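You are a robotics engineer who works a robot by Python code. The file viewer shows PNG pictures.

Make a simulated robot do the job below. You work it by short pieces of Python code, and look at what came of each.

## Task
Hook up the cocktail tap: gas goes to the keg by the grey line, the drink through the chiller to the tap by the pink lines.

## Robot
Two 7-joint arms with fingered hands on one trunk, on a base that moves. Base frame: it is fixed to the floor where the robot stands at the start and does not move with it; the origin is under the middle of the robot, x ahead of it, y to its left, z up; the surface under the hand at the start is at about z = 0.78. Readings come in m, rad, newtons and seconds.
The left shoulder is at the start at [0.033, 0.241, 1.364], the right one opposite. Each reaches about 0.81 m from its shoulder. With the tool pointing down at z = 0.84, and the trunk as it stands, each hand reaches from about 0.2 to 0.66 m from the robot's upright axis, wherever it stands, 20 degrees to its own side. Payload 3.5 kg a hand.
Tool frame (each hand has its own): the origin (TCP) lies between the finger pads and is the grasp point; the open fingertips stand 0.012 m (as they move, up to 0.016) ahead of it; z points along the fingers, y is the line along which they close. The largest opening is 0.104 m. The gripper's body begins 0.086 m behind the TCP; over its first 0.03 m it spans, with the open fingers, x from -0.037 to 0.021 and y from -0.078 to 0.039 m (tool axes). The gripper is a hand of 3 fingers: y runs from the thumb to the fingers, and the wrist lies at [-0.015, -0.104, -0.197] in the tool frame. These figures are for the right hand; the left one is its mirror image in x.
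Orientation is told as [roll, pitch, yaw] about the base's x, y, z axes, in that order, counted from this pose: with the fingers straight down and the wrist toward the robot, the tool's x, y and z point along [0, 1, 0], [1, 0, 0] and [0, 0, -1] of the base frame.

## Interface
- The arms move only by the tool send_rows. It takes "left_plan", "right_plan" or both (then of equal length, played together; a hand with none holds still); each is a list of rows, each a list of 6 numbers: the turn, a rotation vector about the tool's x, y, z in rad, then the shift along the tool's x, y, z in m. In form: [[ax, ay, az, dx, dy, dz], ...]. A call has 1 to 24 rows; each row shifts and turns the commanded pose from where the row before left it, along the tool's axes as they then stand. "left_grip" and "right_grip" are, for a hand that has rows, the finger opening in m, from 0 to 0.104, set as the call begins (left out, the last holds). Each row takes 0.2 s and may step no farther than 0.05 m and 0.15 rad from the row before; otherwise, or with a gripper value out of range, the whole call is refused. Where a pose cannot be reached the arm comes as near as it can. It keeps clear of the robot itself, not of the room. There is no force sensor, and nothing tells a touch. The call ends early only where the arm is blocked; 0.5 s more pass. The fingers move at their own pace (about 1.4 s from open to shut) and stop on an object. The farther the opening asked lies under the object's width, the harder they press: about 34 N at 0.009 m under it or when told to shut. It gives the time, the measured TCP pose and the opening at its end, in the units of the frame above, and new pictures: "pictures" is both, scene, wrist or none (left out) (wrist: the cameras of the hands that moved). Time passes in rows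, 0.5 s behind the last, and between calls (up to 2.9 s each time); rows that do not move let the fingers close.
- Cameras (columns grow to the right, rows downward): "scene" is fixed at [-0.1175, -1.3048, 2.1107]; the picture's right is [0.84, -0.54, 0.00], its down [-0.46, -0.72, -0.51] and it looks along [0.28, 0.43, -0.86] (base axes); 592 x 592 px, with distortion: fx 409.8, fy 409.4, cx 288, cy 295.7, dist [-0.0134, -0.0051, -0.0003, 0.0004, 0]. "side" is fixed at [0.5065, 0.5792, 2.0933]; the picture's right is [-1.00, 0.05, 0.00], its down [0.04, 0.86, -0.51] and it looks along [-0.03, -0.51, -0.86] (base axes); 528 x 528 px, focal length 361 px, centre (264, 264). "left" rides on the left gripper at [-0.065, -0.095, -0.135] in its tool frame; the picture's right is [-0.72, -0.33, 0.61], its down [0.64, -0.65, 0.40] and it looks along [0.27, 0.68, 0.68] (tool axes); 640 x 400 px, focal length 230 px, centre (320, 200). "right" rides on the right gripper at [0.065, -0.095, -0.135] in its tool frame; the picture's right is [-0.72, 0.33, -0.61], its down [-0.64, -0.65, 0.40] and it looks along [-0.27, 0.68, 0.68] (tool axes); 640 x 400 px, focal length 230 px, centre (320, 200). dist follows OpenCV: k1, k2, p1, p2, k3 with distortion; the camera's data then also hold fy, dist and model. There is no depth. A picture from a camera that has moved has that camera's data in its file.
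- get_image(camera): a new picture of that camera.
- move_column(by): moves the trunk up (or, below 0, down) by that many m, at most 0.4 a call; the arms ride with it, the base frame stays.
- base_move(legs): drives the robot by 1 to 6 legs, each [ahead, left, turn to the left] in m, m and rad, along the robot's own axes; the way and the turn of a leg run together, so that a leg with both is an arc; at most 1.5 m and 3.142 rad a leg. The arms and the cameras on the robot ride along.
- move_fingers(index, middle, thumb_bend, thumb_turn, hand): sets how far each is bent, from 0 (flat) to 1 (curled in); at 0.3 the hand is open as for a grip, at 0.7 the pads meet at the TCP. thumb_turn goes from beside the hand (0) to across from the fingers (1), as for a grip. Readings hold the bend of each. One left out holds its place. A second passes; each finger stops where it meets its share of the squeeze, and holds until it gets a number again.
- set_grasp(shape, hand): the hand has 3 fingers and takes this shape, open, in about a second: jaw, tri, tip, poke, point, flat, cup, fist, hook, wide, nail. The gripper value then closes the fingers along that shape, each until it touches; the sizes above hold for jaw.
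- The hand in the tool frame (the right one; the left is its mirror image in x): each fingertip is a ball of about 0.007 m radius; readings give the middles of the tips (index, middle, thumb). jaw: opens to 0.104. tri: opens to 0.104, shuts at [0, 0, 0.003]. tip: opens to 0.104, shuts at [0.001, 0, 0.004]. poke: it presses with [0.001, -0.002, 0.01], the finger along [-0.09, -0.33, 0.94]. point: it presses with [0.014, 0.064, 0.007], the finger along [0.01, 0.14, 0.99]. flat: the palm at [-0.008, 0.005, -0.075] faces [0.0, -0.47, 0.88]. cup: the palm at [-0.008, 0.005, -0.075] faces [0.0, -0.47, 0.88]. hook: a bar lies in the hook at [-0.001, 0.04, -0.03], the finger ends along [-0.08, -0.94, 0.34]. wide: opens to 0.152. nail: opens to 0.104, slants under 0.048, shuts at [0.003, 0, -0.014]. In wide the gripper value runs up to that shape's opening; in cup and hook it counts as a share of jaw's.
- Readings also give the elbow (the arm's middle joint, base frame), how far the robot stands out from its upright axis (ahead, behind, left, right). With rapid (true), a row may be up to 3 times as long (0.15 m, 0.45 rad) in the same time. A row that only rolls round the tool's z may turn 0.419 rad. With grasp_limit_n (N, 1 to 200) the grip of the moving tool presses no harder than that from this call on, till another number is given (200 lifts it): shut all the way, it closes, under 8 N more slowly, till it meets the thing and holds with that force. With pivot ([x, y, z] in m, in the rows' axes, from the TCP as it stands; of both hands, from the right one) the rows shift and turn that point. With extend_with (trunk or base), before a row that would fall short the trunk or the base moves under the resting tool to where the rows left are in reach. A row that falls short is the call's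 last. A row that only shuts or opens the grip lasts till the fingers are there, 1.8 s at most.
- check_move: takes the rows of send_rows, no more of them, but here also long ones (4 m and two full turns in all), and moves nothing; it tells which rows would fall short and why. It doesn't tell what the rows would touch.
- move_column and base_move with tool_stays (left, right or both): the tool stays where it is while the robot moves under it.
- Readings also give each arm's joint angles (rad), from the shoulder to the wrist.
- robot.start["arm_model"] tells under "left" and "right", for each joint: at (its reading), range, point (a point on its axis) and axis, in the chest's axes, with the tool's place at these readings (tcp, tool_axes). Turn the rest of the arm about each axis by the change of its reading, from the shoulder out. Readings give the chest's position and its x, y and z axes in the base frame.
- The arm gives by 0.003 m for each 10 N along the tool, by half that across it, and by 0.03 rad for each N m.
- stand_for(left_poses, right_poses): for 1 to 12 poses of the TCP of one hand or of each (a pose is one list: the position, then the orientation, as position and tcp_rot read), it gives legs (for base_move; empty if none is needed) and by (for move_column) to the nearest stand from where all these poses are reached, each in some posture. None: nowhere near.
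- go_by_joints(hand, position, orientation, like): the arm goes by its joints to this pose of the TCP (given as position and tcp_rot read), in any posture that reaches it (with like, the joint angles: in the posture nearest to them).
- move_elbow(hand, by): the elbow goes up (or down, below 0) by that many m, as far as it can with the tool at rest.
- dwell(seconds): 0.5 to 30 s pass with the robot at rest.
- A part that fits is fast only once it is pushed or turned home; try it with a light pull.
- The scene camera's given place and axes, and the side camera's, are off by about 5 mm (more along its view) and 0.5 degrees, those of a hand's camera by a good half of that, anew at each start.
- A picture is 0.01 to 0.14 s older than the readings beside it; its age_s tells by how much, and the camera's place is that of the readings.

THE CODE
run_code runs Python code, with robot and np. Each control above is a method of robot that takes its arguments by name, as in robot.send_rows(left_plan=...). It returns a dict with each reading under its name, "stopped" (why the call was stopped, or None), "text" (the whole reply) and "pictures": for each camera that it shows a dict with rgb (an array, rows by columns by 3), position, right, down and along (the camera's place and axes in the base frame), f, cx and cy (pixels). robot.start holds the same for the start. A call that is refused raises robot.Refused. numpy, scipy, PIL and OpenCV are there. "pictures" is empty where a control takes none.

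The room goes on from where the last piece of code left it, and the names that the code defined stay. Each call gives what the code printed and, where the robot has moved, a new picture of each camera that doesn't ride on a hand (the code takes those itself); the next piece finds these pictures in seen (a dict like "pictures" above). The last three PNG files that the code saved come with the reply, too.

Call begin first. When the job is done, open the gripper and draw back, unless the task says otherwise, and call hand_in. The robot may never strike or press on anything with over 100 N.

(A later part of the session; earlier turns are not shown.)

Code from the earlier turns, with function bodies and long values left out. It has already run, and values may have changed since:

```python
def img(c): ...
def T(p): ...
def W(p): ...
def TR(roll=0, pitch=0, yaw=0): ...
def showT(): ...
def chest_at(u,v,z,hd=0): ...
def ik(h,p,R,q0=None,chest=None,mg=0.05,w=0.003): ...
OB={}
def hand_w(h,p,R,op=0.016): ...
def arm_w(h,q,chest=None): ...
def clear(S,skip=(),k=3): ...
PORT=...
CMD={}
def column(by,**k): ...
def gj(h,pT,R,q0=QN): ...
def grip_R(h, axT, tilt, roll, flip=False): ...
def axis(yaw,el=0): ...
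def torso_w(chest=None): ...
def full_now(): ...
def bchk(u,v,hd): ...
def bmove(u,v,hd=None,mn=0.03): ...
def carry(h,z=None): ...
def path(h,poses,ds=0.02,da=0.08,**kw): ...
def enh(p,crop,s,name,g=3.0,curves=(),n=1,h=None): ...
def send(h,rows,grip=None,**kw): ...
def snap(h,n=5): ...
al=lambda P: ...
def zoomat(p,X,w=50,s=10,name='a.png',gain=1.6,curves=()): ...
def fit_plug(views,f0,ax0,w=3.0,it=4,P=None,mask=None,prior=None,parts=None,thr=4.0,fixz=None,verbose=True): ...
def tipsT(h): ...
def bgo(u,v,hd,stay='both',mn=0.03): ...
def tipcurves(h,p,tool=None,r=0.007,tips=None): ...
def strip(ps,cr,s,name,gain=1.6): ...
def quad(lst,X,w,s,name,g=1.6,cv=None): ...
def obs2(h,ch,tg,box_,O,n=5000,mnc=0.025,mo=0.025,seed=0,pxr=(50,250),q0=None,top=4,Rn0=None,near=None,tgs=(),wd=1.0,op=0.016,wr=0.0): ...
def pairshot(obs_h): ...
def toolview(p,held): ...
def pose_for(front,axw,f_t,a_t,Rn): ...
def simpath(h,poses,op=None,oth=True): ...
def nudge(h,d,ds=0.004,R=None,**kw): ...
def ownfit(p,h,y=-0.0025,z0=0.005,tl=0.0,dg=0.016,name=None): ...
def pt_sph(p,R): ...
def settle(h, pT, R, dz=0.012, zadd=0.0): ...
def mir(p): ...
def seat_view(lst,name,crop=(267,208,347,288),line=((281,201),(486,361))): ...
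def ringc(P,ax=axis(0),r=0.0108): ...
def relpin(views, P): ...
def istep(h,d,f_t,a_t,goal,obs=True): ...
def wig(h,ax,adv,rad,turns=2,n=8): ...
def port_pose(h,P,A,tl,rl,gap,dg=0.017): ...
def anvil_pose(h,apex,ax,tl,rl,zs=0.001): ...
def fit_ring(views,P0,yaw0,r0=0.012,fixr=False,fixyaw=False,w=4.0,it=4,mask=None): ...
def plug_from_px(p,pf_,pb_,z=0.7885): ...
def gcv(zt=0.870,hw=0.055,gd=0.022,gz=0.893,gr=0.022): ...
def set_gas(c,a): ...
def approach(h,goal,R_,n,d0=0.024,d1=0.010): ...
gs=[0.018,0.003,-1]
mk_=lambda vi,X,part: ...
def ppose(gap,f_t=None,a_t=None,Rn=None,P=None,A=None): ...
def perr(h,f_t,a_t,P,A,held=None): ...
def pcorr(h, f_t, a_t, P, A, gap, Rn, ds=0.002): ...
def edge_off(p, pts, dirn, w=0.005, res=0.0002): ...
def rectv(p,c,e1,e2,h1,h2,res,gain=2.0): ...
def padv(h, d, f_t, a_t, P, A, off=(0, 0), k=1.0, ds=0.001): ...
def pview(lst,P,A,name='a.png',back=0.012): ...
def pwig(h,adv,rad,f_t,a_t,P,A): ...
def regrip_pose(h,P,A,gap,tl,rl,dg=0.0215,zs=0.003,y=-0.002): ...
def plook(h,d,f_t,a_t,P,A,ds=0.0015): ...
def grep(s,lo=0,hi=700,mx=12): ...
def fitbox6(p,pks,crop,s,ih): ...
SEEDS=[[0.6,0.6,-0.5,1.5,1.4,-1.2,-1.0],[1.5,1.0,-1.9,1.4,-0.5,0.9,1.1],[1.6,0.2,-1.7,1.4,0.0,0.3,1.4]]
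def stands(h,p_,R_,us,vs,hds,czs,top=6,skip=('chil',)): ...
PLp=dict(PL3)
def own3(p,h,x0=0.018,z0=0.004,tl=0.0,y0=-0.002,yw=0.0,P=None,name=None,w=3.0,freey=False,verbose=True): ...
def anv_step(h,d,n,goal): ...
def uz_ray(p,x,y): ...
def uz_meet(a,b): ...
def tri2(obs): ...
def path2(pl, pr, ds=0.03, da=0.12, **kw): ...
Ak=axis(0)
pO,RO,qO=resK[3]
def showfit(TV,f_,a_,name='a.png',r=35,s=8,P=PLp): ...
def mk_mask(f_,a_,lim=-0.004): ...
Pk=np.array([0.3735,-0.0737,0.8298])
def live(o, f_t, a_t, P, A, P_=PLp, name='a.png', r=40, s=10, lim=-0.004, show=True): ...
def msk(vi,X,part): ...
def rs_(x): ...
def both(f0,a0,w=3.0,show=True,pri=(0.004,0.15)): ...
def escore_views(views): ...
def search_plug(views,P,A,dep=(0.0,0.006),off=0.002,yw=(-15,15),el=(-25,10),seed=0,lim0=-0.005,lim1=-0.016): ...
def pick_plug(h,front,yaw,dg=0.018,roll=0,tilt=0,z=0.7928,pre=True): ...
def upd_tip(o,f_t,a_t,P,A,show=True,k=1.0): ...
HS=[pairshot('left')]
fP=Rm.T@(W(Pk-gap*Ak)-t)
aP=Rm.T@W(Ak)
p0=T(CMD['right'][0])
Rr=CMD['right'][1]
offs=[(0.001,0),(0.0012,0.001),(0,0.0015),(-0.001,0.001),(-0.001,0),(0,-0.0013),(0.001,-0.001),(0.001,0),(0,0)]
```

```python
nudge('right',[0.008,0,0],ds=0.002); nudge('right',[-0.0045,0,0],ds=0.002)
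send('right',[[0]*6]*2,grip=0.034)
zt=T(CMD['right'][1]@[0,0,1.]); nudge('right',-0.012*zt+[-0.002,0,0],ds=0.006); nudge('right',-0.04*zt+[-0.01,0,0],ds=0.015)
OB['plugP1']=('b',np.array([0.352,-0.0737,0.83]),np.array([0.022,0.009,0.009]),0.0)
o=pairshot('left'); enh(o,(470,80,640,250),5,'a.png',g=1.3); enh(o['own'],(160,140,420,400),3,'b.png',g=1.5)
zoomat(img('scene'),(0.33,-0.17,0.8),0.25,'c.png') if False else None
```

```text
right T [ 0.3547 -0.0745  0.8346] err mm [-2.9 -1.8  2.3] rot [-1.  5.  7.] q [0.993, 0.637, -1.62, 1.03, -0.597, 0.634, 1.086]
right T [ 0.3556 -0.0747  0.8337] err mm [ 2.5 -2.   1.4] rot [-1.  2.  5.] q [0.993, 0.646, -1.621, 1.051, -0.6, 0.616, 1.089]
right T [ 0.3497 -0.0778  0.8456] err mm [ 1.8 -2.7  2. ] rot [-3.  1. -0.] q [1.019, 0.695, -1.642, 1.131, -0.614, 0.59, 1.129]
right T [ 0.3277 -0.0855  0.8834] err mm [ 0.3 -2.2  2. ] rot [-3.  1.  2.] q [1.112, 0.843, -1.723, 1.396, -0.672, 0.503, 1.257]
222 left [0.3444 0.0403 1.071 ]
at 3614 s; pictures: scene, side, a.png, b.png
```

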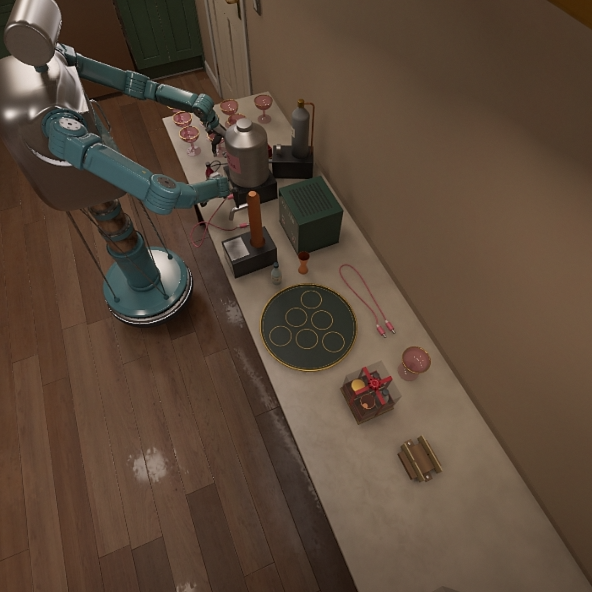

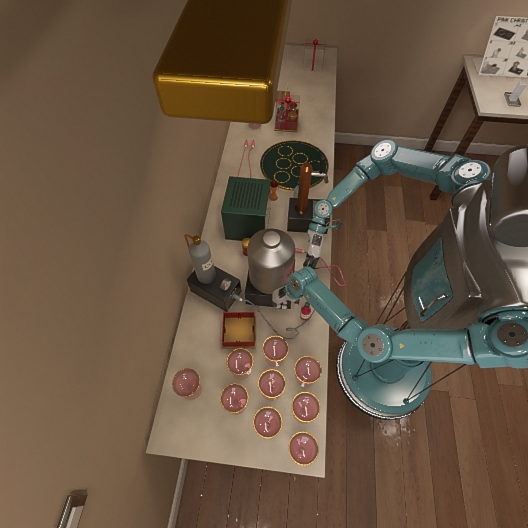

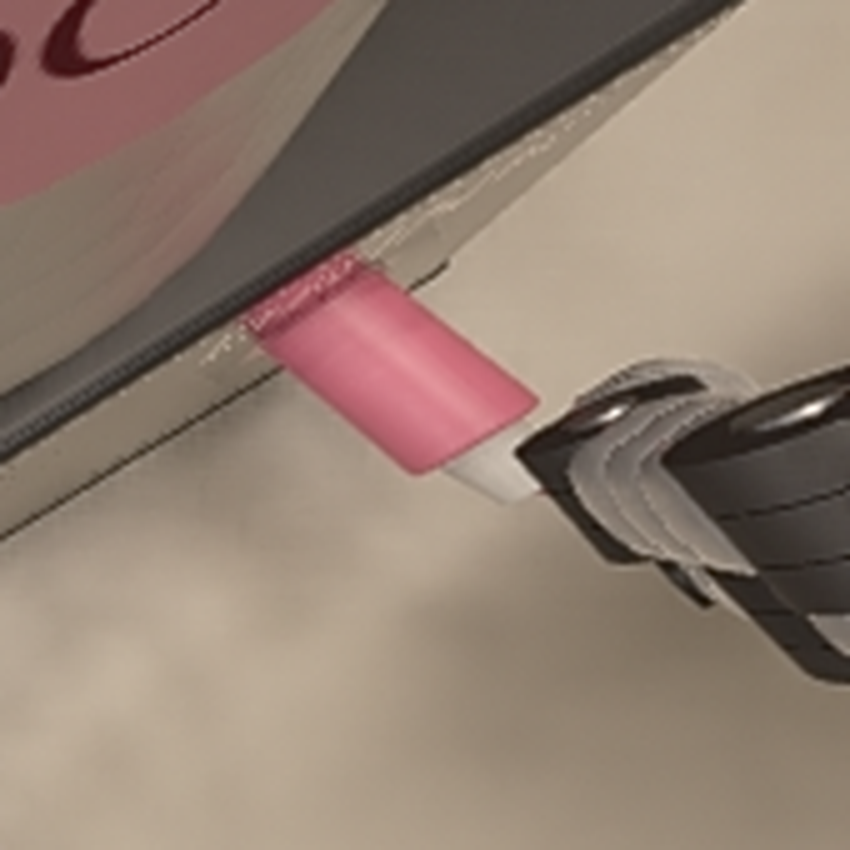

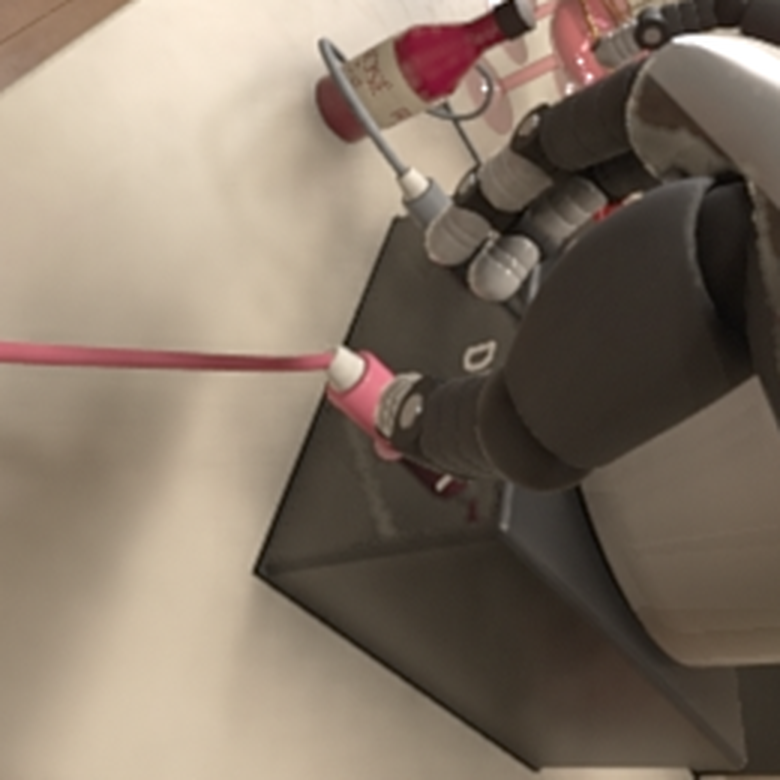

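```python
E,c,po=simpath('left',[(pO+[0,0.01,0.05],RO),(pO+[-0.06,0.07,0.16],RO)],op=0.028); assert E<0.002 and c>0.015
path('left',[(pO+[0,0.01,0.05],RO),(pO+[-0.06,0.07,0.16],RO)],ds=0.03)
Rv=TR(0,-20,20); pv=np.array([0.29,-0.13,0.97])
E,c,po=simpath('right',[((0.29,-0.09,0.95),CMD['right'][1]),(pv,Rv)],op=0.034); assert E<0.002 and c>0.02
path('right',[((0.29,-0.09,0.95),CMD['right'][1]),(pv,Rv)],ds=0.03,da=0.12)
o=snap('right'); enh(o,(0,0,640,400),2,'a.png',g=1.3); zoomat(img('side'),(0.33,-0.2,0.8),60,7,'b.png')
```

```text
sim left ikerr 0.0000 [(0.033, 'h:keg'), (0.0407, 'h:bottle'), (0.0517, 'h:kegb'), (0.0527, 'a:keg')] other 0.133 q [ 1.06  0.03 -1.08  1.08  0.65 -1.47  0.95]
sim left ikerr 0.0000 [(0.0565, 'h:keg'), (0.0859, 'h:bottle'), (0.0866, 'h:kegn'), (0.0921, 'a:keg')] other 0.163 q [ 1.07  0.29 -0.96  1.68  0.79 -1.86  1.08]
left T [0.3178 0.1687 1.0616] err mm [-0.2  1.5 -1.6] rot [-3. -3. -3.] q [1.084, 0.316, -0.981, 1.696, 0.81, -1.84, 1.1]
sim right ikerr 0.0000 [(0.0555, 'a:spout'), (0.0563, 'h:keg'), (0.0632, 'h:kegb'), (0.0694, 'h:plugP1')] other 0.213 q [ 1.33  1.03 -1.88  1.75 -0.8   0.41  1.5 ]
sim right ikerr 0.0001 [(0.0692, 'a:spout'), (0.0695, 'h:keg'), (0.0892, 'h:spout'), (0.1003, 'h:kegb')] other 0.219 q [ 1.5   1.12 -2.24  2.19 -0.3  -0.78  1.84]
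right T [ 0.2916 -0.132   0.9691] err mm [ 1.6 -2.  -0.9] rot [1. 4. 1.] q [1.417, 1.143, -2.155, 2.169, -0.293, -0.749, 1.796]
223 right [ 0.1373 -0.1185  1.0684]
b.png (244, 190, 364, 310) 7
at 3619 s; pictures: scene, side, a.png, b.png
```

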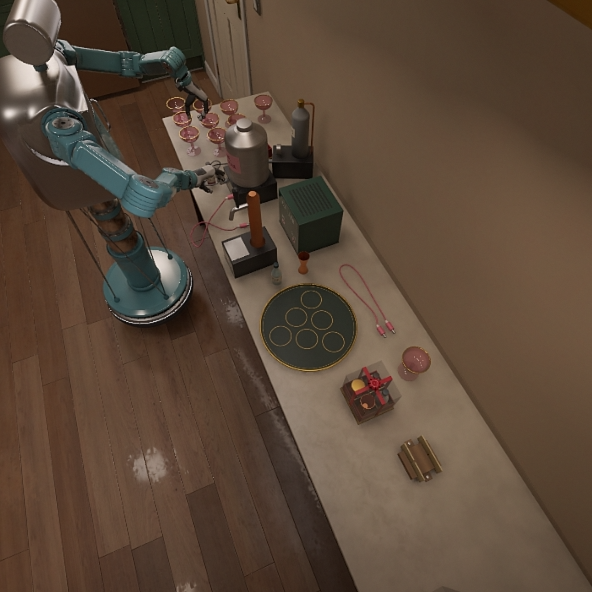

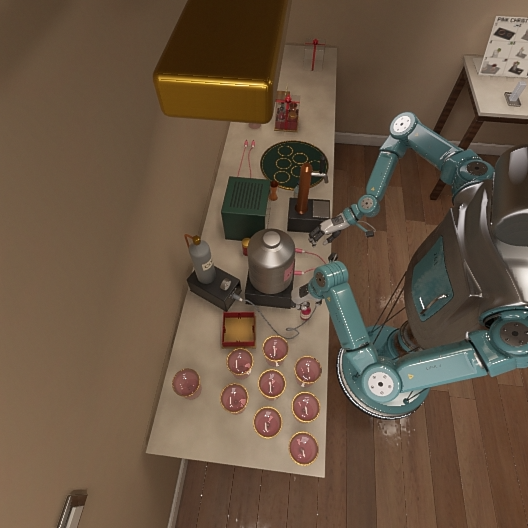

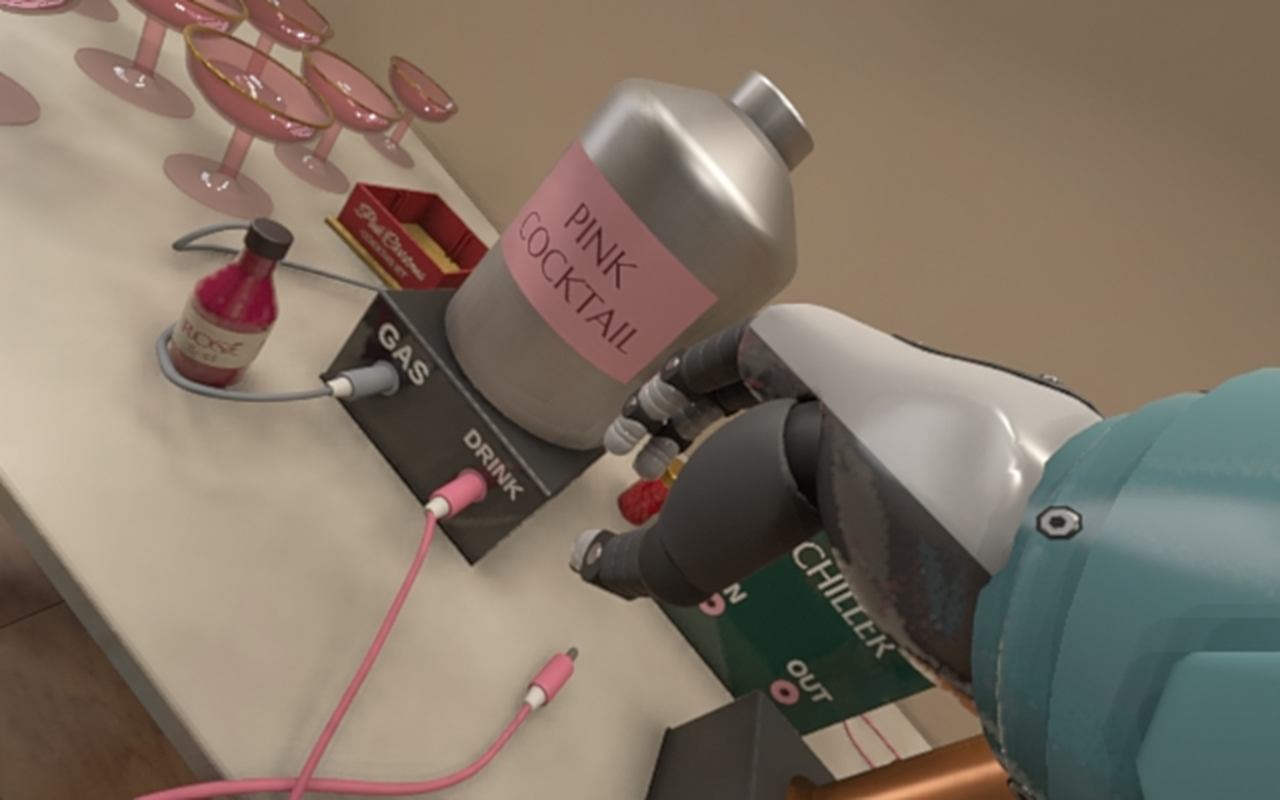

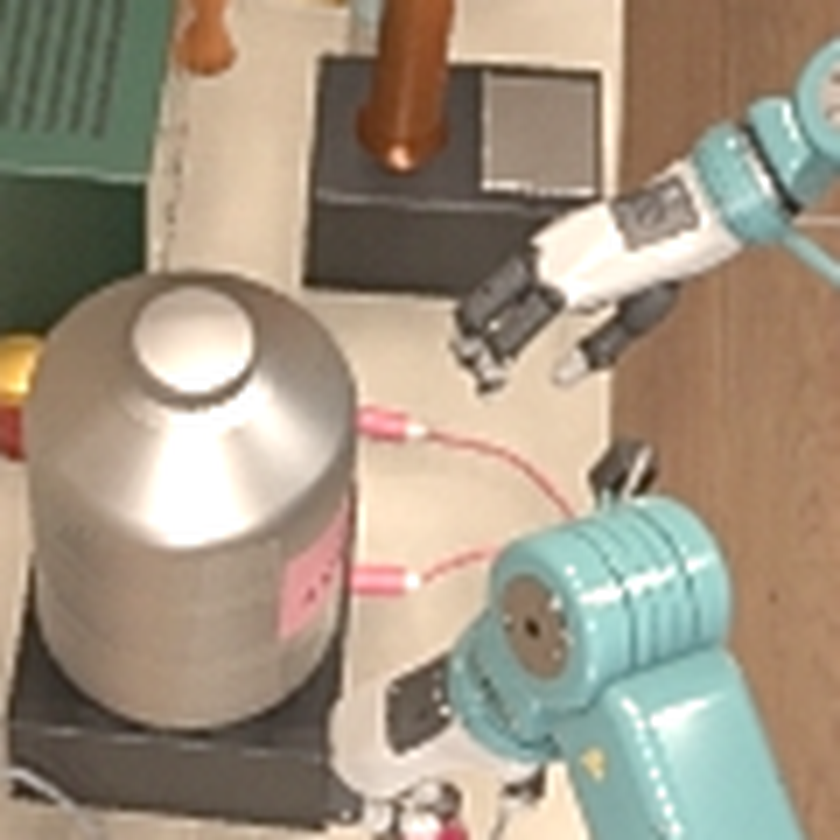

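```python
oP2=o
f2,a2=plug_from_px(o,(565/2,662/2),(533/2,701/2)); print(f2,a2)
f2,a2=fit_plug([o],f2,a2,P=PLp,fixz=0.7885,w=3); a2[2]=0; a2/=np.linalg.norm(a2); y2=np.degrees(np.arctan2(a2[1],a2[0]))
Pco,_=fit_ring([o],np.array([0.5074,-0.381,0.83]),0,fixr=True,fixyaw=True)
print(PORT)
Pci=np.array([0.5074,-0.2842,0.830])
Rp2=grip_R('left',a2,0,0); pk2=f2-0.018*a2; pk2[2]=0.7928
print('pick',clear(hand_w('left',W(pk2),Rp2,0.028),k=4))
for rl in (-10,-5):
    print('pick',rl,clear(hand_w('left',W(pk2),grip_R('left',a2,0,rl),0.028),k=4))
for u in (0.28,0.30,0.33):
  for rl in (35,45):
    pAn,RAn,nA=anvil_pose('left',(u,-0.324,0.875),axis(0),11,rl,zs=0.001); print('anvil',u,rl,clear(hand_w('left',W(pAn),RAn,0.014),k=4))
for tl in (8,10,12,14):
  for rl in (-12,-8,-4,0):
    a_=np.array([np.cos(np.radians(tl)),0,np.sin(np.radians(tl))]); f_=np.array([0,-0.001,0.002])+0.019*a_
    p_,R_=pose_for(Pci-0.006*Ak,Ak,f_,a_,grip_R('left',Ak,tl,rl)); print(tl,rl,clear(hand_w('left',W(p_),R_,0.014),k=3))
```

```text
[ 0.3768 -0.2111  0.7885] [ 0.9947 -0.1025  0.    ]
plug front [ 0.3761 -0.2105  0.7885] yaw -6.9 el 0.0 n 54 mad 0.23
ring [ 0.4987 -0.3819  0.8344] yaw -0.0 r 0.0120 n 60 mad 0.11
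{'kgas': array([0.3741, 0.0227, 0.8294]), 'kdrink': array([ 0.3738, -0.0736,  0.8295]), 'cin': array([ 0.5074, -0.2842,  0.8298]), 'cout': array([ 0.5074, -0.381 ,  0.83  ]), 'tap': array([ 0.2424, -0.3781,  0.8293])}
pick [(-0.0161, 'keg'), (0.0014, 'table'), (0.0169, 'kegn'), (0.0244, 'apron')]
pick -10 [(-0.0019, 'table'), (0.0142, 'keg'), (0.0211, 'apron'), (0.0465, 'kegb')]
pick -5 [(-0.0016, 'keg'), (-0.0001, 'table'), (0.0229, 'apron'), (0.0314, 'kegn')]
anvil 0.28 35 [(0.0059, 'tapb'), (0.0604, 'tower'), (0.0823, 'spout'), (0.085, 'table')]
anvil 0.28 45 [(0.0053, 'tapb'), (0.0634, 'tower'), (0.0804, 'table'), (0.0891, 'plugP1')]
anvil 0.3 35 [(0.0059, 'tapb'), (0.0432, 'tower'), (0.0817, 'keg'), (0.0823, 'spout')]
anvil 0.3 45 [(0.0053, 'tapb'), (0.0468, 'tower'), (0.0748, 'keg'), (0.0764, 'kegb')]
anvil 0.33 35 [(0.0059, 'tapb'), (0.0213, 'tower'), (0.0556, 'keg'), (0.0823, 'spout')]
anvil 0.33 45 [(0.0053, 'tapb'), (0.0262, 'tower'), (0.0476, 'keg'), (0.0547, 'kegb')]
8 -12 [(-0.0018, 'chil'), (0.0313, 'tapb'), (0.037, 'table')]
8 -8 [(-0.0018, 'chil'), (0.0318, 'tapb'), (0.038, 'table')]
8 -4 [(-0.0021, 'chil'), (0.0325, 'tapb'), (0.0391, 'table')]
8 0 [(-0.0022, 'chil'), (0.0273, 'keg'), (0.0333, 'tapb')]
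10 -12 [(0.0028, 'chil'), (0.029, 'tapb'), (0.0368, 'table')]
10 -8 [(0.0028, 'chil'), (0.0297, 'tapb'), (0.0378, 'table')]
10 -4 [(0.0028, 'chil'), (0.0304, 'tapb'), (0.0389, 'table')]
10 0 [(0.0026, 'chil'), (0.0272, 'keg'), (0.0314, 'tapb')]
12 -12 [(0.005, 'chil'), (0.0266, 'tapb'), (0.0366, 'table')]
12 -8 [(0.005, 'chil'), (0.0275, 'tapb'), (0.0376, 'table')]
12 -4 [(0.005, 'chil'), (0.0283, 'tapb'), (0.0386, 'table')]
12 0 [(0.005, 'chil'), (0.0274, 'keg'), (0.0294, 'tapb')]
14 -12 [(0.0051, 'chil'), (0.0243, 'tapb'), (0.0364, 'table')]
14 -8 [(0.0051, 'chil'), (0.0251, 'tapb'), (0.0374, 'table')]
14 -4 [(0.0051, 'chil'), (0.0262, 'tapb'), (0.0384, 'table')]
14 0 [(0.0051, 'chil'), (0.0273, 'tapb'), (0.0278, 'keg')]
at 3619 s; pictures: none, as the robot has not moved
```

```python
for rl in (0,-4):
    Rq=grip_R('right',a2,0,rl); print('pick',rl,clear(hand_w('right',W(pk2),Rq,0.028),k=4))
Rq=grip_R('right',a2,0,0)
_=stands('right',pk2,Rq,[-0.2,-0.15,-0.1,-0.05,0.0],[-0.1,0,0.1,0.2,0.3],[-20,0,20],[1.26,1.34],top=5,skip=('table',))
tl=11
a_=np.array([-np.cos(np.radians(tl)),0,np.sin(np.radians(tl))]); f_=np.array([0,-0.001,0.002])+0.019*a_
for rl in (-35,-30,-25,-20,-10):
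    p_,R_=pose_for(Pci-0.006*Ak,Ak,f_,a_,grip_R('right',Ak,tl,rl)); p2_,_=pose_for(Pci-0.035*Ak,Ak,f_,a_,grip_R('right',Ak,tl,rl))
    print(rl,clear(hand_w('right',W(p_),R_,0.014),k=3),clear(hand_w('right',W(p2_),R_,0.014),k=2))
    _=stands('right',p_,R_,[-0.1,-0.05,0.0],[-0.1,0,0.1,0.2],[-20,0,20],[1.26,1.34],top=3)
```

```text
pick 0 [(-0.0014, 'tower'), (0.0014, 'table'), (0.0212, 'spout'), (0.0244, 'apron')]
pick -4 [(0.0003, 'table'), (0.0121, 'tower'), (0.0233, 'apron'), (0.0295, 'spout')]
   ([(-0.0047, 'tower'), (0.0149, 'spout')], (-0.05, 0.2, 20, 1.34), 0.545, [0.69, 1.21, -1.89, 0.92, 0.06, 0.87, 0.63])
   ([(-0.0047, 'tower'), (0.0177, 'spout')], (0.0, 0.2, -20, 1.26), 0.544, [0.77, 0.51, -0.64, 0.93, 1.41, -1.48, -1.76])
   ([(-0.0047, 'tower'), (0.0178, 'spout')], (0.0, 0.3, 20, 1.26), 0.537, [0.92, 1.49, -2.21, 1.0, 0.16, 1.08, 0.45])
   ([(-0.0048, 'tower'), (0.0113, 'spout')], (-0.2, 0.1, 20, 1.26), 0.544, [0.41, 0.88, -0.25, 0.93, 1.62, -1.29, -1.64])
   ([(-0.0048, 'tower'), (0.006, 'spout')], (-0.2, 0.1, 20, 1.26), 0.544, [1.19, 1.1, -1.96, 0.93, -0.33, 0.88, 1.16])
-35 [(0.0049, 'chil'), (0.0314, 'table'), (0.0398, 'tower')] [(0.0252, 'tapb'), (0.0314, 'table')]
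   ([(0.0669, 'tower'), (0.0789, 'spout')], (-0.05, 0.2, 20, 1.34), 0.541, [1.23, 1.13, -2.3, 0.96, -0.78, 0.49, 1.25])
   ([(0.0611, 'tower'), (0.0716, 'spout')], (-0.1, 0.2, 20, 1.26), 0.533, [1.53, 1.23, -2.27, 1.03, -1.04, 0.71, 1.4])
   ([(0.0596, 'tower'), (0.0699, 'spout')], (-0.05, 0.2, 20, 1.34), 0.541, [0.28, 1.05, -0.52, 0.96, 1.31, -0.94, -1.7])
-30 [(0.0049, 'chil'), (0.0261, 'tower'), (0.0324, 'table')] [(0.0234, 'tapb'), (0.0253, 'tower')]
   ([(0.0475, 'tower'), (0.0593, 'spout')], (-0.1, 0.2, 20, 1.26), 0.542, [1.46, 1.24, -2.19, 0.95, -0.87, 0.76, 1.23])
   ([(0.0447, 'tower'), (0.0563, 'spout')], (-0.1, 0.2, 20, 1.26), 0.542, [0.44, 1.13, -0.43, 0.95, 1.4, -1.16, -1.78])
   ([(0.0437, 'tower'), (0.0529, 'spout')], (0.0, 0.2, 20, 1.34), 0.515, [1.23, 1.29, -2.28, 1.17, -0.77, 0.42, 1.18])
-25 [(0.0049, 'chil'), (0.0128, 'tower'), (0.0335, 'table')] [(0.0118, 'tower'), (0.0207, 'tapb')]
   ([(0.0304, 'tower'), (0.042, 'spout')], (0.0, 0.2, 20, 1.34), 0.525, [1.11, 1.31, -2.13, 1.1, -0.56, 0.51, 0.95])
   ([(0.0244, 'tower'), (0.0353, 'spout')], (0.0, 0.2, 20, 1.34), 0.525, [-0.09, 1.09, -0.19, 1.09, 1.53, -0.95, -1.85])
   ([(0.0231, 'tower'), (0.0341, 'spout')], (-0.05, 0.2, 20, 1.26), 0.514, [1.43, 1.43, -2.11, 1.18, -0.92, 0.73, 1.22])
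-20 [(-0.0, 'tower'), (0.0049, 'chil'), (0.0347, 'table')] [(-0.0013, 'tower'), (0.0176, 'tapb')]
   ([(0.0187, 'tower'), (0.0325, 'spout')], (0.0, 0.2, 20, 1.34), 0.537, [1.01, 1.3, -2.04, 1.0, -0.38, 0.62, 0.78])
   ([(0.0131, 'tower'), (0.0265, 'spout')], (0.0, 0.2, 20, 1.34), 0.537, [-0.06, 1.04, -0.09, 1.0, 1.58, -1.04, -1.99])
   ([(0.0118, 'tower'), (0.0235, 'spout')], (-0.05, 0.2, 20, 1.26), 0.526, [1.37, 1.42, -2.08, 1.09, -0.72, 0.79, 1.05])
-10 [(-0.0226, 'tower'), (0.0049, 'chil'), (0.036, 'spout')] [(-0.0275, 'tower'), (0.0105, 'tapb')]
   ([(-0.0158, 'tower'), (-0.0013, 'spout')], (0.0, 0.2, 20, 1.26), 0.52, [-0.21, 0.99, 0.45, 1.14, 1.54, -1.41, -2.0])
   ([(-0.0166, 'tower'), (-0.0038, 'spout')], (0.0, -0.1, 20, 1.26), 0.392, [1.34, 1.27, -1.95, 1.87, -1.72, 0.47, 2.42])
   ([(-0.0167, 'tower'), (-0.0025, 'spout')], (0.0, 0.2, 20, 1.26), 0.52, [1.29, 1.53, -2.08, 1.14, -0.43, 0.86, 0.78])
at 3619 s; pictures: none, as the robot has not moved
```

```python
for tl in (6,8,10,12):
    print(tl,clear(hand_w('left',W(pk2+[0,0,0.002]),grip_R('left',a2,tl,-1),0.028),k=4))
Rp2=grip_R('left',a2,10,-1)
pAn,RAn,nA=anvil_pose('left',(0.30,-0.324,0.875),axis(0),11,42,zs=0.001)
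tl=12; a_=np.array([np.cos(np.radians(tl)),0,np.sin(np.radians(tl))]); f_=np.array([0,-0.001,0.002])+0.019*a_
pI,RI=pose_for(Pci-0.004*Ak,Ak,f_,a_,grip_R('left',Ak,tl,-5))
outs=[]
for u_ in (-0.15,-0.1,-0.05,0.0):
  for v_ in (-0.3,-0.4,-0.45,-0.5,-0.6):
    for hd_ in (-20,0,20):
      for cz in (1.24,1.30):
        ch=chest_at(u_,v_,cz,hd_); tc=clear(np.vstack([torso_w(ch),[[*W([u_,v_,0.1]),0.243]]]))[0][0]
        if tc<0.04: continue
        q=[1.1,-0.6,-1.7,1.3,0.6,-0.6,-1.2]; row=[]
        best=None
        for s in SEEDS[:2]:
            q=s; ok=True; cl=[]; qs=[]
            for p_,R_ in ((pI,RI),(pk2,Rp2),(pAn,RAn)):
                q,e=ik('left',W(p_),R_,q,ch,mg=0.2)
                if e>0.001 or q[3]<0.7: ok=False; break
                cl.append(clear(arm_w('left',q,ch),skip=('chil',))[0]); qs.append(q.round(2).tolist())
            if ok: outs.append((min(cl)[0],(u_,v_,hd_,cz),cl,qs))
outs.sort(key=lambda x:-x[0])
for o_ in outs[:10]: print(o_)
print(len(outs),SEEDS)
```

```text
6 [(-0.0001, 'keg'), (0.0028, 'table'), (0.0258, 'apron'), (0.0329, 'kegn')]
8 [(0.0026, 'table'), (0.0047, 'keg'), (0.0256, 'apron'), (0.0377, 'kegn')]
10 [(0.0024, 'table'), (0.0097, 'keg'), (0.0254, 'apron'), (0.0392, 'kegb')]
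12 [(0.0022, 'table'), (0.0148, 'keg'), (0.0252, 'apron'), (0.0399, 'kegb')]
(0.0065, (-0.1, -0.4, -20, 1.24), [(0.0079, 'keg'), (0.0065, 'keg'), (0.073, 'keg')], [[1.71, 0.89, -2.37, 1.49, -0.78, 0.32, 1.79], [1.53, 1.27, -2.31, 1.79, -0.8, 0.29, 1.42], [0.97, 1.35, -1.86, 1.94, 0.63, 0.64, 0.05]])
(0.0065, (-0.1, -0.45, -20, 1.24), [(0.0152, 'keg'), (0.0065, 'keg'), (0.0731, 'keg')], [[1.71, 1.01, -2.36, 1.48, -0.69, 0.39, 1.6], [1.53, 1.37, -2.31, 1.73, -0.62, 0.4, 1.17], [1.18, 1.43, -2.13, 1.88, 0.57, 0.79, 0.11]])
(0.0065, (-0.05, -0.4, -20, 1.3), [(0.0078, 'keg'), (0.0065, 'keg'), (0.073, 'keg')], [[1.52, 0.86, -2.37, 1.51, -0.75, 0.16, 1.73], [1.08, 1.22, -2.05, 1.73, -0.73, 0.17, 1.25], [0.32, 1.22, -1.34, 1.82, 0.48, 0.64, 0.02]])
(0.0065, (-0.05, -0.5, -20, 1.24), [(0.013, 'keg'), (0.0065, 'keg'), (0.0731, 'keg')], [[1.68, 1.26, -2.28, 1.68, -0.97, 0.41, 1.71], [1.53, 1.57, -2.37, 1.8, -0.64, 0.45, 1.03], [1.29, 1.58, -2.37, 1.91, 0.48, 0.91, 0.06]])
(0.0065, (0.0, -0.6, -20, 1.24), [(0.0298, 'keg'), (0.0065, 'keg'), (0.0625, 'spout')], [[1.39, 1.57, -2.0, 1.71, -0.88, 0.55, 1.39], [1.47, 1.78, -2.37, 1.66, -0.48, 0.67, 0.66], [1.13, 1.71, -2.37, 1.73, 0.36, 1.23, 0.05]])
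(0.0064, (-0.15, -0.3, -20, 1.24), [(0.0155, 'keg'), (0.0064, 'keg'), (0.0733, 'keg')], [[0.85, 0.48, -0.65, 1.13, 1.12, -1.13, -1.09], [0.38, 0.8, -0.54, 1.64, 1.3, -1.01, -1.14], [0.01, 0.51, -0.16, 1.83, 1.76, -0.83, -1.48]])
(0.0064, (-0.15, -0.3, -20, 1.24), [(0.0089, 'keg'), (0.0064, 'keg'), (0.0731, 'keg')], [[1.64, 0.54, -2.34, 1.13, -0.53, 0.4, 1.74], [1.6, 0.91, -2.36, 1.64, -0.65, 0.2, 1.55], [0.51, 1.03, -1.09, 1.83, -0.08, 0.34, 0.75]])
(0.0064, (-0.15, -0.3, -20, 1.3), [(0.0193, 'keg'), (0.0064, 'keg'), (0.0732, 'keg')], [[1.34, 0.44, -2.14, 0.78, -0.53, 0.51, 1.59], [1.25, 0.84, -2.11, 1.38, -0.61, 0.28, 1.4], [0.45, 0.88, -1.09, 1.56, -0.1, 0.47, 0.67]])
(0.0064, (-0.15, -0.4, -20, 1.24), [(0.0278, 'keg'), (0.0064, 'keg'), (0.0733, 'keg')], [[0.73, 0.68, -0.54, 1.21, 1.26, -1.16, -1.24], [0.17, 0.95, -0.32, 1.59, 1.52, -1.04, -1.41], [-0.16, 0.61, 0.09, 1.79, 1.99, -1.02, -1.65]])
(0.0064, (-0.15, -0.4, -20, 1.24), [(0.0184, 'keg'), (0.0064, 'keg'), (0.0731, 'keg')], [[1.61, 0.81, -2.24, 1.21, -0.61, 0.49, 1.6], [1.48, 1.19, -2.2, 1.59, -0.64, 0.42, 1.3], [0.96, 1.3, -1.74, 1.79, 0.49, 0.66, 0.28]])
143 [[0.6, 0.6, -0.5, 1.5, 1.4, -1.2, -1.0], [1.5, 1.0, -1.9, 1.4, -0.5, 0.9, 1.1], [1.6, 0.2, -1.7, 1.4, 0.0, 0.3, 1.4]]
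at 3619 s; pictures: none, as the robot has not moved
```

```python
for o_ in sorted(outs,key=lambda x:-x[2][0][0])[:8]: print(o_)
pI2,_=pose_for(Pci-0.03*Ak,Ak,f_,a_,grip_R('left',Ak,tl,-5))
for stand in [(-0.05,-0.5,1.27,0),(-0.05,-0.55,1.27,-15)]:
    ch=chest_at(*stand)
    qI,e=ik('left',W(pI),RI,[1.61,0.81,-2.24,1.21,-0.61,0.49,1.6],ch,mg=0.15); print(stand,qI.round(2),e,clear(arm_w('left',qI,ch),skip=('chil',),k=2))
    O=np.vstack([hand_w('left',W(pI),RI,0.014),hand_w('left',W(pI2),RI,0.014),arm_w('left',qI,ch)])
    res=obs2('right',ch,Pci-0.008*Ak,[(0.42,0.505),(-0.56,-0.33),(0.86,1.12)],O,n=12000,mnc=0.016,mo=0.02,top=6,op=0.016,tgs=[Pci-0.016*Ak],pxr=(0,290),q0=[0.9,0,-0.9,1.2,0.5,-1.3,0.9])
```

```text
(0.0064, (-0.05, -0.6, 0, 1.3), [(0.0416, 'keg'), (0.0064, 'keg'), (0.0732, 'keg')], [[0.77, 0.54, -0.58, 0.84, 1.37, -1.24, -1.81], [0.41, 0.78, -0.45, 1.03, 1.58, -1.31, -2.06], [0.06, 0.71, -0.11, 1.24, 2.16, -1.5, -2.03]])
(0.0063, (-0.15, -0.6, -20, 1.24), [(0.0416, 'keg'), (0.0063, 'keg'), (0.0732, 'keg')], [[0.64, 0.91, -0.33, 0.91, 1.53, -1.3, -1.75], [0.01, 1.03, 0.05, 1.1, 1.77, -1.34, -2.02], [-0.28, 0.77, 0.45, 1.34, 2.26, -1.52, -1.92]])
(0.0063, (-0.1, -0.6, 0, 1.24), [(0.0416, 'keg'), (0.0063, 'keg'), (0.0732, 'keg')], [[0.98, 0.52, -0.6, 0.76, 1.35, -1.34, -1.77], [0.58, 0.81, -0.45, 1.08, 1.57, -1.41, -1.94], [0.18, 0.75, -0.08, 1.35, 2.16, -1.49, -1.84]])
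(0.0064, (-0.15, -0.5, -20, 1.3), [(0.0415, 'keg'), (0.0064, 'keg'), (0.0732, 'keg')], [[1.24, 0.84, -1.97, 0.82, -0.47, 0.71, 1.2], [1.02, 1.16, -1.88, 1.15, -0.34, 0.68, 0.83], [0.69, 1.24, -1.64, 1.36, 0.39, 1.04, 0.34]])
(0.0064, (-0.15, -0.6, -20, 1.24), [(0.0415, 'keg'), (0.0064, 'keg'), (0.0732, 'keg')], [[1.39, 1.1, -1.98, 0.91, -0.51, 0.88, 1.13], [1.19, 1.37, -1.99, 1.1, -0.32, 0.93, 0.73], [1.03, 1.47, -1.98, 1.34, 0.38, 1.3, 0.4]])
(0.0064, (-0.1, -0.6, -20, 1.24), [(0.0415, 'keg'), (0.0064, 'keg'), (0.0733, 'keg')], [[1.46, 1.28, -2.03, 1.25, -0.62, 0.73, 1.22], [1.27, 1.51, -2.11, 1.33, -0.33, 0.81, 0.69], [1.17, 1.57, -2.21, 1.5, 0.39, 1.26, 0.28]])
(0.0064, (-0.1, -0.6, -20, 1.3), [(0.0415, 'keg'), (0.0064, 'keg'), (0.0732, 'keg')], [[1.19, 1.1, -1.95, 0.97, -0.41, 0.74, 1.01], [0.88, 1.29, -1.9, 1.06, -0.14, 0.84, 0.53], [0.64, 1.35, -1.82, 1.24, 0.46, 1.34, 0.22]])
(0.0064, (-0.1, -0.6, 0, 1.24), [(0.0415, 'keg'), (0.0064, 'keg'), (0.0732, 'keg')], [[1.44, 0.63, -1.99, 0.76, -0.58, 0.93, 1.19], [1.34, 0.99, -1.98, 1.08, -0.56, 0.94, 0.92], [1.1, 1.17, -1.78, 1.35, 0.06, 1.17, 0.66]])
(-0.05, -0.5, 1.27, 0) [ 1.49  0.61 -2.18  1.18 -0.64  0.54  1.45] 2.4576818179318655e-05 [(0.0268, 'keg'), (0.0591, 'kegn')]
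[2231, 810, 0, 0, 0]
(-0.05, -0.55, 1.27, -15) [ 1.51  1.13 -2.22  1.43 -0.64  0.49  1.32] 3.420314695316277e-05 [(0.0285, 'keg'), (0.0593, 'kegn')]
[108, 92, 0, 0, 0]
at 3619 s; pictures: none, as the robot has not moved
```

```python
pI1,_=pose_for(Pci-0.018*Ak,Ak,f_,a_,grip_R('left',Ak,tl,-5))
for stand in [(-0.02,-0.5,1.27,0),(-0.02,-0.52,1.27,15)]:
    ch=chest_at(*stand)
    qI,e=ik('left',W(pI),RI,[1.61,0.81,-2.24,1.21,-0.61,0.49,1.6],ch,mg=0.15); print(stand,qI.round(2),e,clear(arm_w('left',qI,ch),skip=('chil',),k=2),clear(np.vstack([torso_w(ch),[[*W([stand[0],stand[1],0.1]),0.243]]]))[0])
    O=np.vstack([hand_w('left',W(pI1),RI,0.014),arm_w('left',qI,ch)])
    res=obs2('right',ch,Pci-0.006*Ak,[(0.40,0.505),(-0.62,-0.34),(0.85,1.12)],O,n=14000,mnc=0.014,mo=0.025,top=6,op=0.016,pxr=(0,290),q0=[0.9,0,-0.9,1.2,0.5,-1.3,0.9])
```

```text
(-0.02, -0.5, 1.27, 0) [ 1.54  0.67 -2.25  1.36 -0.69  0.44  1.51] 1.0147952460923683e-05 [(0.0201, 'keg'), (0.0484, 'kegn')] (0.114, 'spout')
0.251 cam [ 0.459 -0.391  1.054] tcp [ 0.5082 -0.466   0.9009] [  1.  12. -12.] [ 50. 164.] [ 0.96 -0.09 -1.    1.17  0.28 -1.56  1.15] (0.0166, 'jigger')
0.259 cam [ 0.438 -0.443  1.025] tcp [ 0.5459 -0.3029  1.0091] [-18. -42.  88.] [ 63. 340.] [ 0.83 -0.28 -0.44  0.9   1.34 -0.81 -1.49] (0.0168, 'chil')
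0.26 cam [ 0.464 -0.484  0.993] tcp [ 0.5554 -0.3331  1.0158] [-48. -36. 114.] [ 33. 214.] [ 1.22  0.08 -1.51  0.95 -0.07  0.47  0.55] (0.0233, 'chil')
0.263 cam [ 0.448 -0.475  1.004] tcp [ 0.5655 -0.3416  1.0122] [-42. -35. 100.] [ 38. 203.] [ 1.24  0.13 -1.55  1.11  0.03  0.18  0.57] (0.0215, 'chil')
0.267 cam [ 0.433 -0.479  1.   ] tcp [ 0.5474 -0.3457  1.0273] [-57. -28. 107.] [ 36. 156.] [ 1.16  0.2  -1.46  1.33 -0.08  0.01  0.33] (0.0381, 'chil')
0.267 cam [ 0.444 -0.425  1.05 ] tcp [ 0.6021 -0.3503  1.0195] [-43. -14.  78.] [32. 91.] [ 1.28 -0.03 -1.43  1.14  0.42 -0.58  0.03] (0.0345, 'tower')
[6223, 2560, 2345, 6, 0]
(-0.02, -0.52, 1.27, 15) [ 1.44  0.28 -2.12  0.92 -0.62  0.71  1.35] 9.188914723823659e-05 [(0.0379, 'keg'), (0.0709, 'kegn')] (0.1313, 'tapb')
0.248 cam [ 0.482 -0.503  0.946] tcp [ 0.604  -0.4674  0.8222] [ 12. -12.  32.] [59. 66.] [ 0.81  0.37 -0.97  1.08  0.75 -0.5   0.33] (0.0145, 'chil')
0.249 cam [ 0.469 -0.517  0.912] tcp [ 0.6229 -0.4655  0.8412] [  5. -31.  37.] [34. 51.] [ 0.71  0.4  -0.95  1.11  0.22 -0.14  0.63] (0.0147, 'chil')
0.251 cam [ 0.459 -0.391  1.054] tcp [ 0.5082 -0.466   0.9009] [  1.  12. -12.] [ 50. 164.] [ 0.83  0.18 -0.88  1.48  0.26 -1.72  1.27] (0.0166, 'jigger')
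0.255 cam [ 0.467 -0.43   1.037] tcp [ 0.5548 -0.2784  1.0074] [-28. -30. 103.] [ 53. 282.] [ 0.89 -0.01 -0.57  1.09  1.27 -0.82 -1.34] (0.0187, 'chil')
0.257 cam [ 0.465 -0.536  0.865] tcp [ 0.6253 -0.4652  0.8382] [  5. -47.  41.] [48. 62.] [ 0.64  0.31 -0.84  0.86  0.21  0.35  0.49] (0.0175, 'jigger')
0.259 cam [ 0.438 -0.443  1.025] tcp [ 0.5459 -0.3029  1.0091] [-18. -42.  88.] [ 63. 340.] [ 0.72  0.08 -0.56  1.3   1.31 -0.63 -1.14] (0.0168, 'chil')
[10244, 3028, 2794, 6, 0]
at 3619 s; pictures: none, as the robot has not moved
```

```python
showT()
```

```text
left T [0.318  0.1689 1.0618] rpy [-1.8 21.   4.6] open 0.0292 q [1.079, 0.316, -0.984, 1.688, 0.806, -1.831, 1.096] elb [0.143  0.4071 1.1874]
right T [ 0.2913 -0.1318  0.9693] rpy [ -0.  -20.   20.2] open 0.0346 q [1.417, 1.143, -2.155, 2.169, -0.295, -0.747, 1.794] elb [ 0.0464 -0.4107  1.2771]
base (array([-0.1427,  0.0877]), 0.02300000000000002) chest [-0.1276  0.0882  1.3259] t 3619.4
at 3619 s; pictures: none, as the robot has not moved
```

```python
bmove(-0.36,0.088,0)
column(-0.045)
carry('left'); carry('right')
print(clear(full_now(),k=3))
bmove(-0.36,-0.52,0)
showT(); print(clear(full_now(),k=3))
```

```text
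bchk [(0.0782, 'keg'), (0.1083, 'kegb'), (0.1112, 'kegn')]
bchk [(0.089, 'keg'), (0.1151, 'kegb'), (0.122, 'kegn')]
base [-0.3554  0.0876] -0.1
chest [-0.3325  0.0892  1.2817] None
gj left [ 0.22  0.21 -0.17  2.26  0.09 -1.46  0.21] 0.0000
joint path (0.1512, 'g2')
None
gj right [ 0.21  0.22 -0.17  2.26  0.1  -1.45  0.2 ] 0.0000
joint path (0.1844, 'table')
None
[(0.1521, 'g2'), (0.1938, 'g5'), (0.2303, 'table')]
bchk [(0.1136, 'spout'), (0.1521, 'g2'), (0.1593, 'tapb')]
base [-0.3603 -0.5263] -0.3
left T [ 0.1105 -0.324   1.0021] rpy [ -0.  -15.1  -5.2] open 0.0292 q [0.22, 0.232, -0.18, 2.264, 0.108, -1.456, 0.227] elb [-0.2456 -0.2168  0.993 ]
right T [ 0.1102 -0.7251  1.002 ] rpy [  0.2 -15.    4.6] open 0.0346 q [0.222, 0.223, -0.173, 2.262, 0.105, -1.459, 0.216] elb [-0.2465 -0.8262  0.9941]
base (array([-0.3603, -0.5263]), -0.004999999999999977) chest [-0.3352 -0.5229  1.2802] t 3631.6
[(0.1221, 'spout'), (0.1616, 'tapb'), (0.2016, 'tower')]
at 3632 s; pictures: scene, side
```

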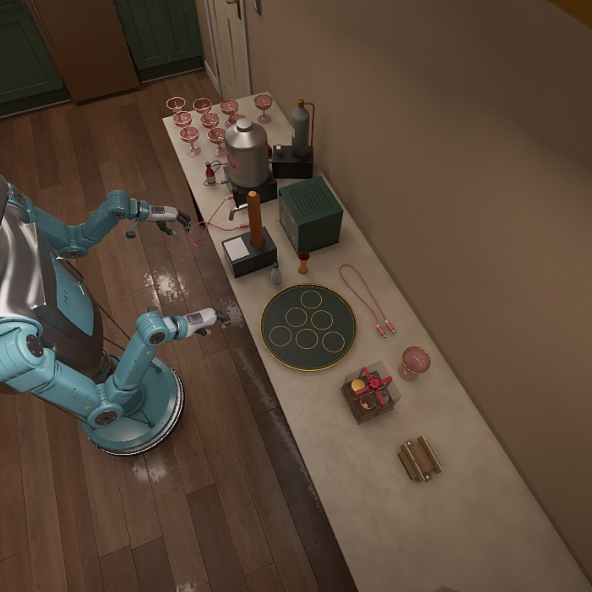

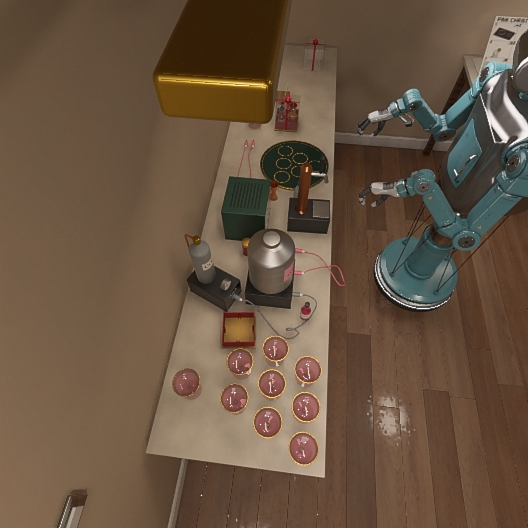

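```python
Rp2=grip_R('left',a2,13,-2)
ROc=TR(-42,-35,100); pOc=np.array([0.5655,-0.3416,1.0122])
gj('left',np.array([0.27-0.32,-0.215,0.95]),Rp2,[1.3,1.0,-2.0,1.4,-0.6,0.6,1.1])
gj('right',np.array([0.50-0.32,-0.50,1.10]),ROc,[1.24,0.13,-1.55,1.11,0.03,0.18,0.57])
print(bchk(-0.04,-0.52,0))
```

```text
gj left [ 1.45  1.56 -1.86  2.16 -1.23  0.76  1.66] 0.0001
joint path (0.0589, 'spout')
None
gj right [ 1.44  0.64 -1.64  1.68  0.1   0.11  0.68] 0.0000
joint path (0.0922, 'spout')
None
bchk [(0.0614, 'tower'), (0.0716, 'spout'), (0.1051, 'tapb')]
0.0614
at 3639 s; pictures: scene, side
```

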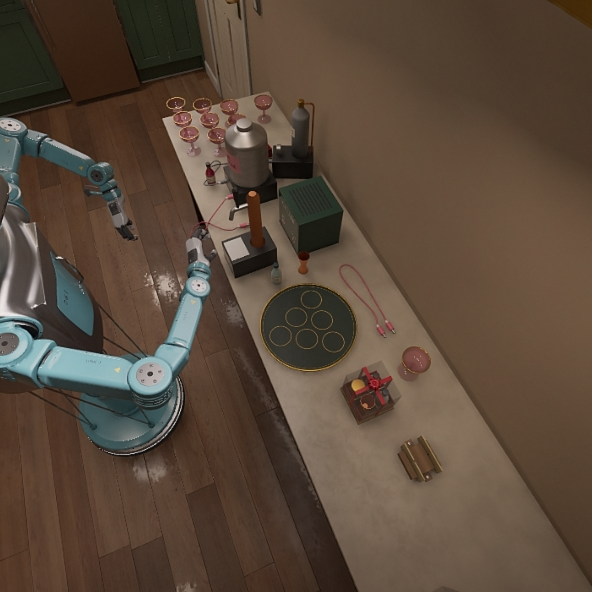

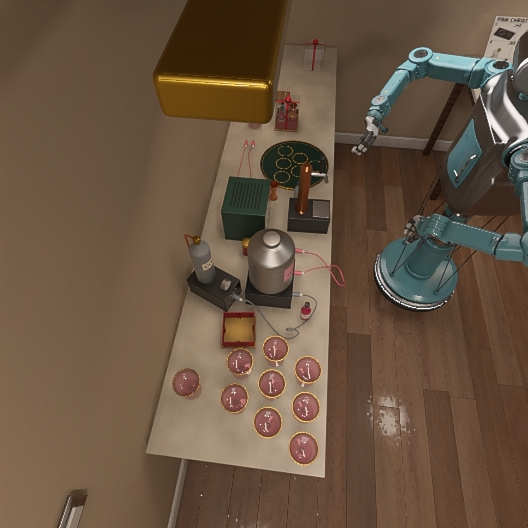

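```python
bmove(-0.04,-0.52,0); showT()
E,c,po=simpath('right',[(pOc+[0,-0.03,0.04],ROc),(pOc,ROc)],op=0.034); assert E<0.002 and c>0.014
path('right',[(pOc+[0,-0.03,0.04],ROc),(pOc,ROc)],ds=0.025)
o=pairshot('right'); enh(o,(0,0,640,400),2,'a.png',g=1.3); enh(o['own'],(0,0,640,400),2,'b.png',g=1.3)
```

```text
bchk [(0.0624, 'tower'), (0.0725, 'spout'), (0.1045, 'tapb')]
base [-0.0413 -0.5149] 0.1
left T [ 0.273  -0.2125  0.9498] rpy [ 13.    2.2 -96.4] open 0.0293 q [1.234, 1.555, -1.641, 2.161, -1.251, 0.761, 1.681] elb [0.0377 0.0224 1.2619]
right T [ 0.5042 -0.4963  1.1   ] rpy [-41.8 -35.  100. ] open 0.0346 q [1.452, 0.639, -1.665, 1.689, 0.239, 0.11, 0.548] elb [ 0.2615 -0.9159  1.2236]
base (array([-0.0413, -0.5149]), 0.0020000000000000018) chest [-0.0122 -0.5197  1.2805] t 3641.6
sim right ikerr 0.0000 [(0.0578, 'h:chil'), (0.0919, 'h:tower'), (0.1175, 'a:tower'), (0.1189, 'h:spout')] other 0.264 q [ 1.37  0.12 -1.66  1.04  0.22  0.24  0.53]
sim right ikerr 0.0000 [(0.0178, 'h:chil'), (0.0745, 'a:chil'), (0.0761, 'h:tower'), (0.0967, 'a:tower')] other 0.242 q [ 1.27 -0.03 -1.63  0.8   0.21  0.32  0.47]
right T [ 0.5653 -0.3408  1.0122] err mm [-0.2  0.8  0. ] rot [-0.  2.  1.] q [1.274, -0.037, -1.635, 0.791, 0.199, 0.332, 0.483]
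224 right [ 0.4445 -0.4792  1.0044]
at 3644 s; pictures: scene, side, a.png, b.png
```

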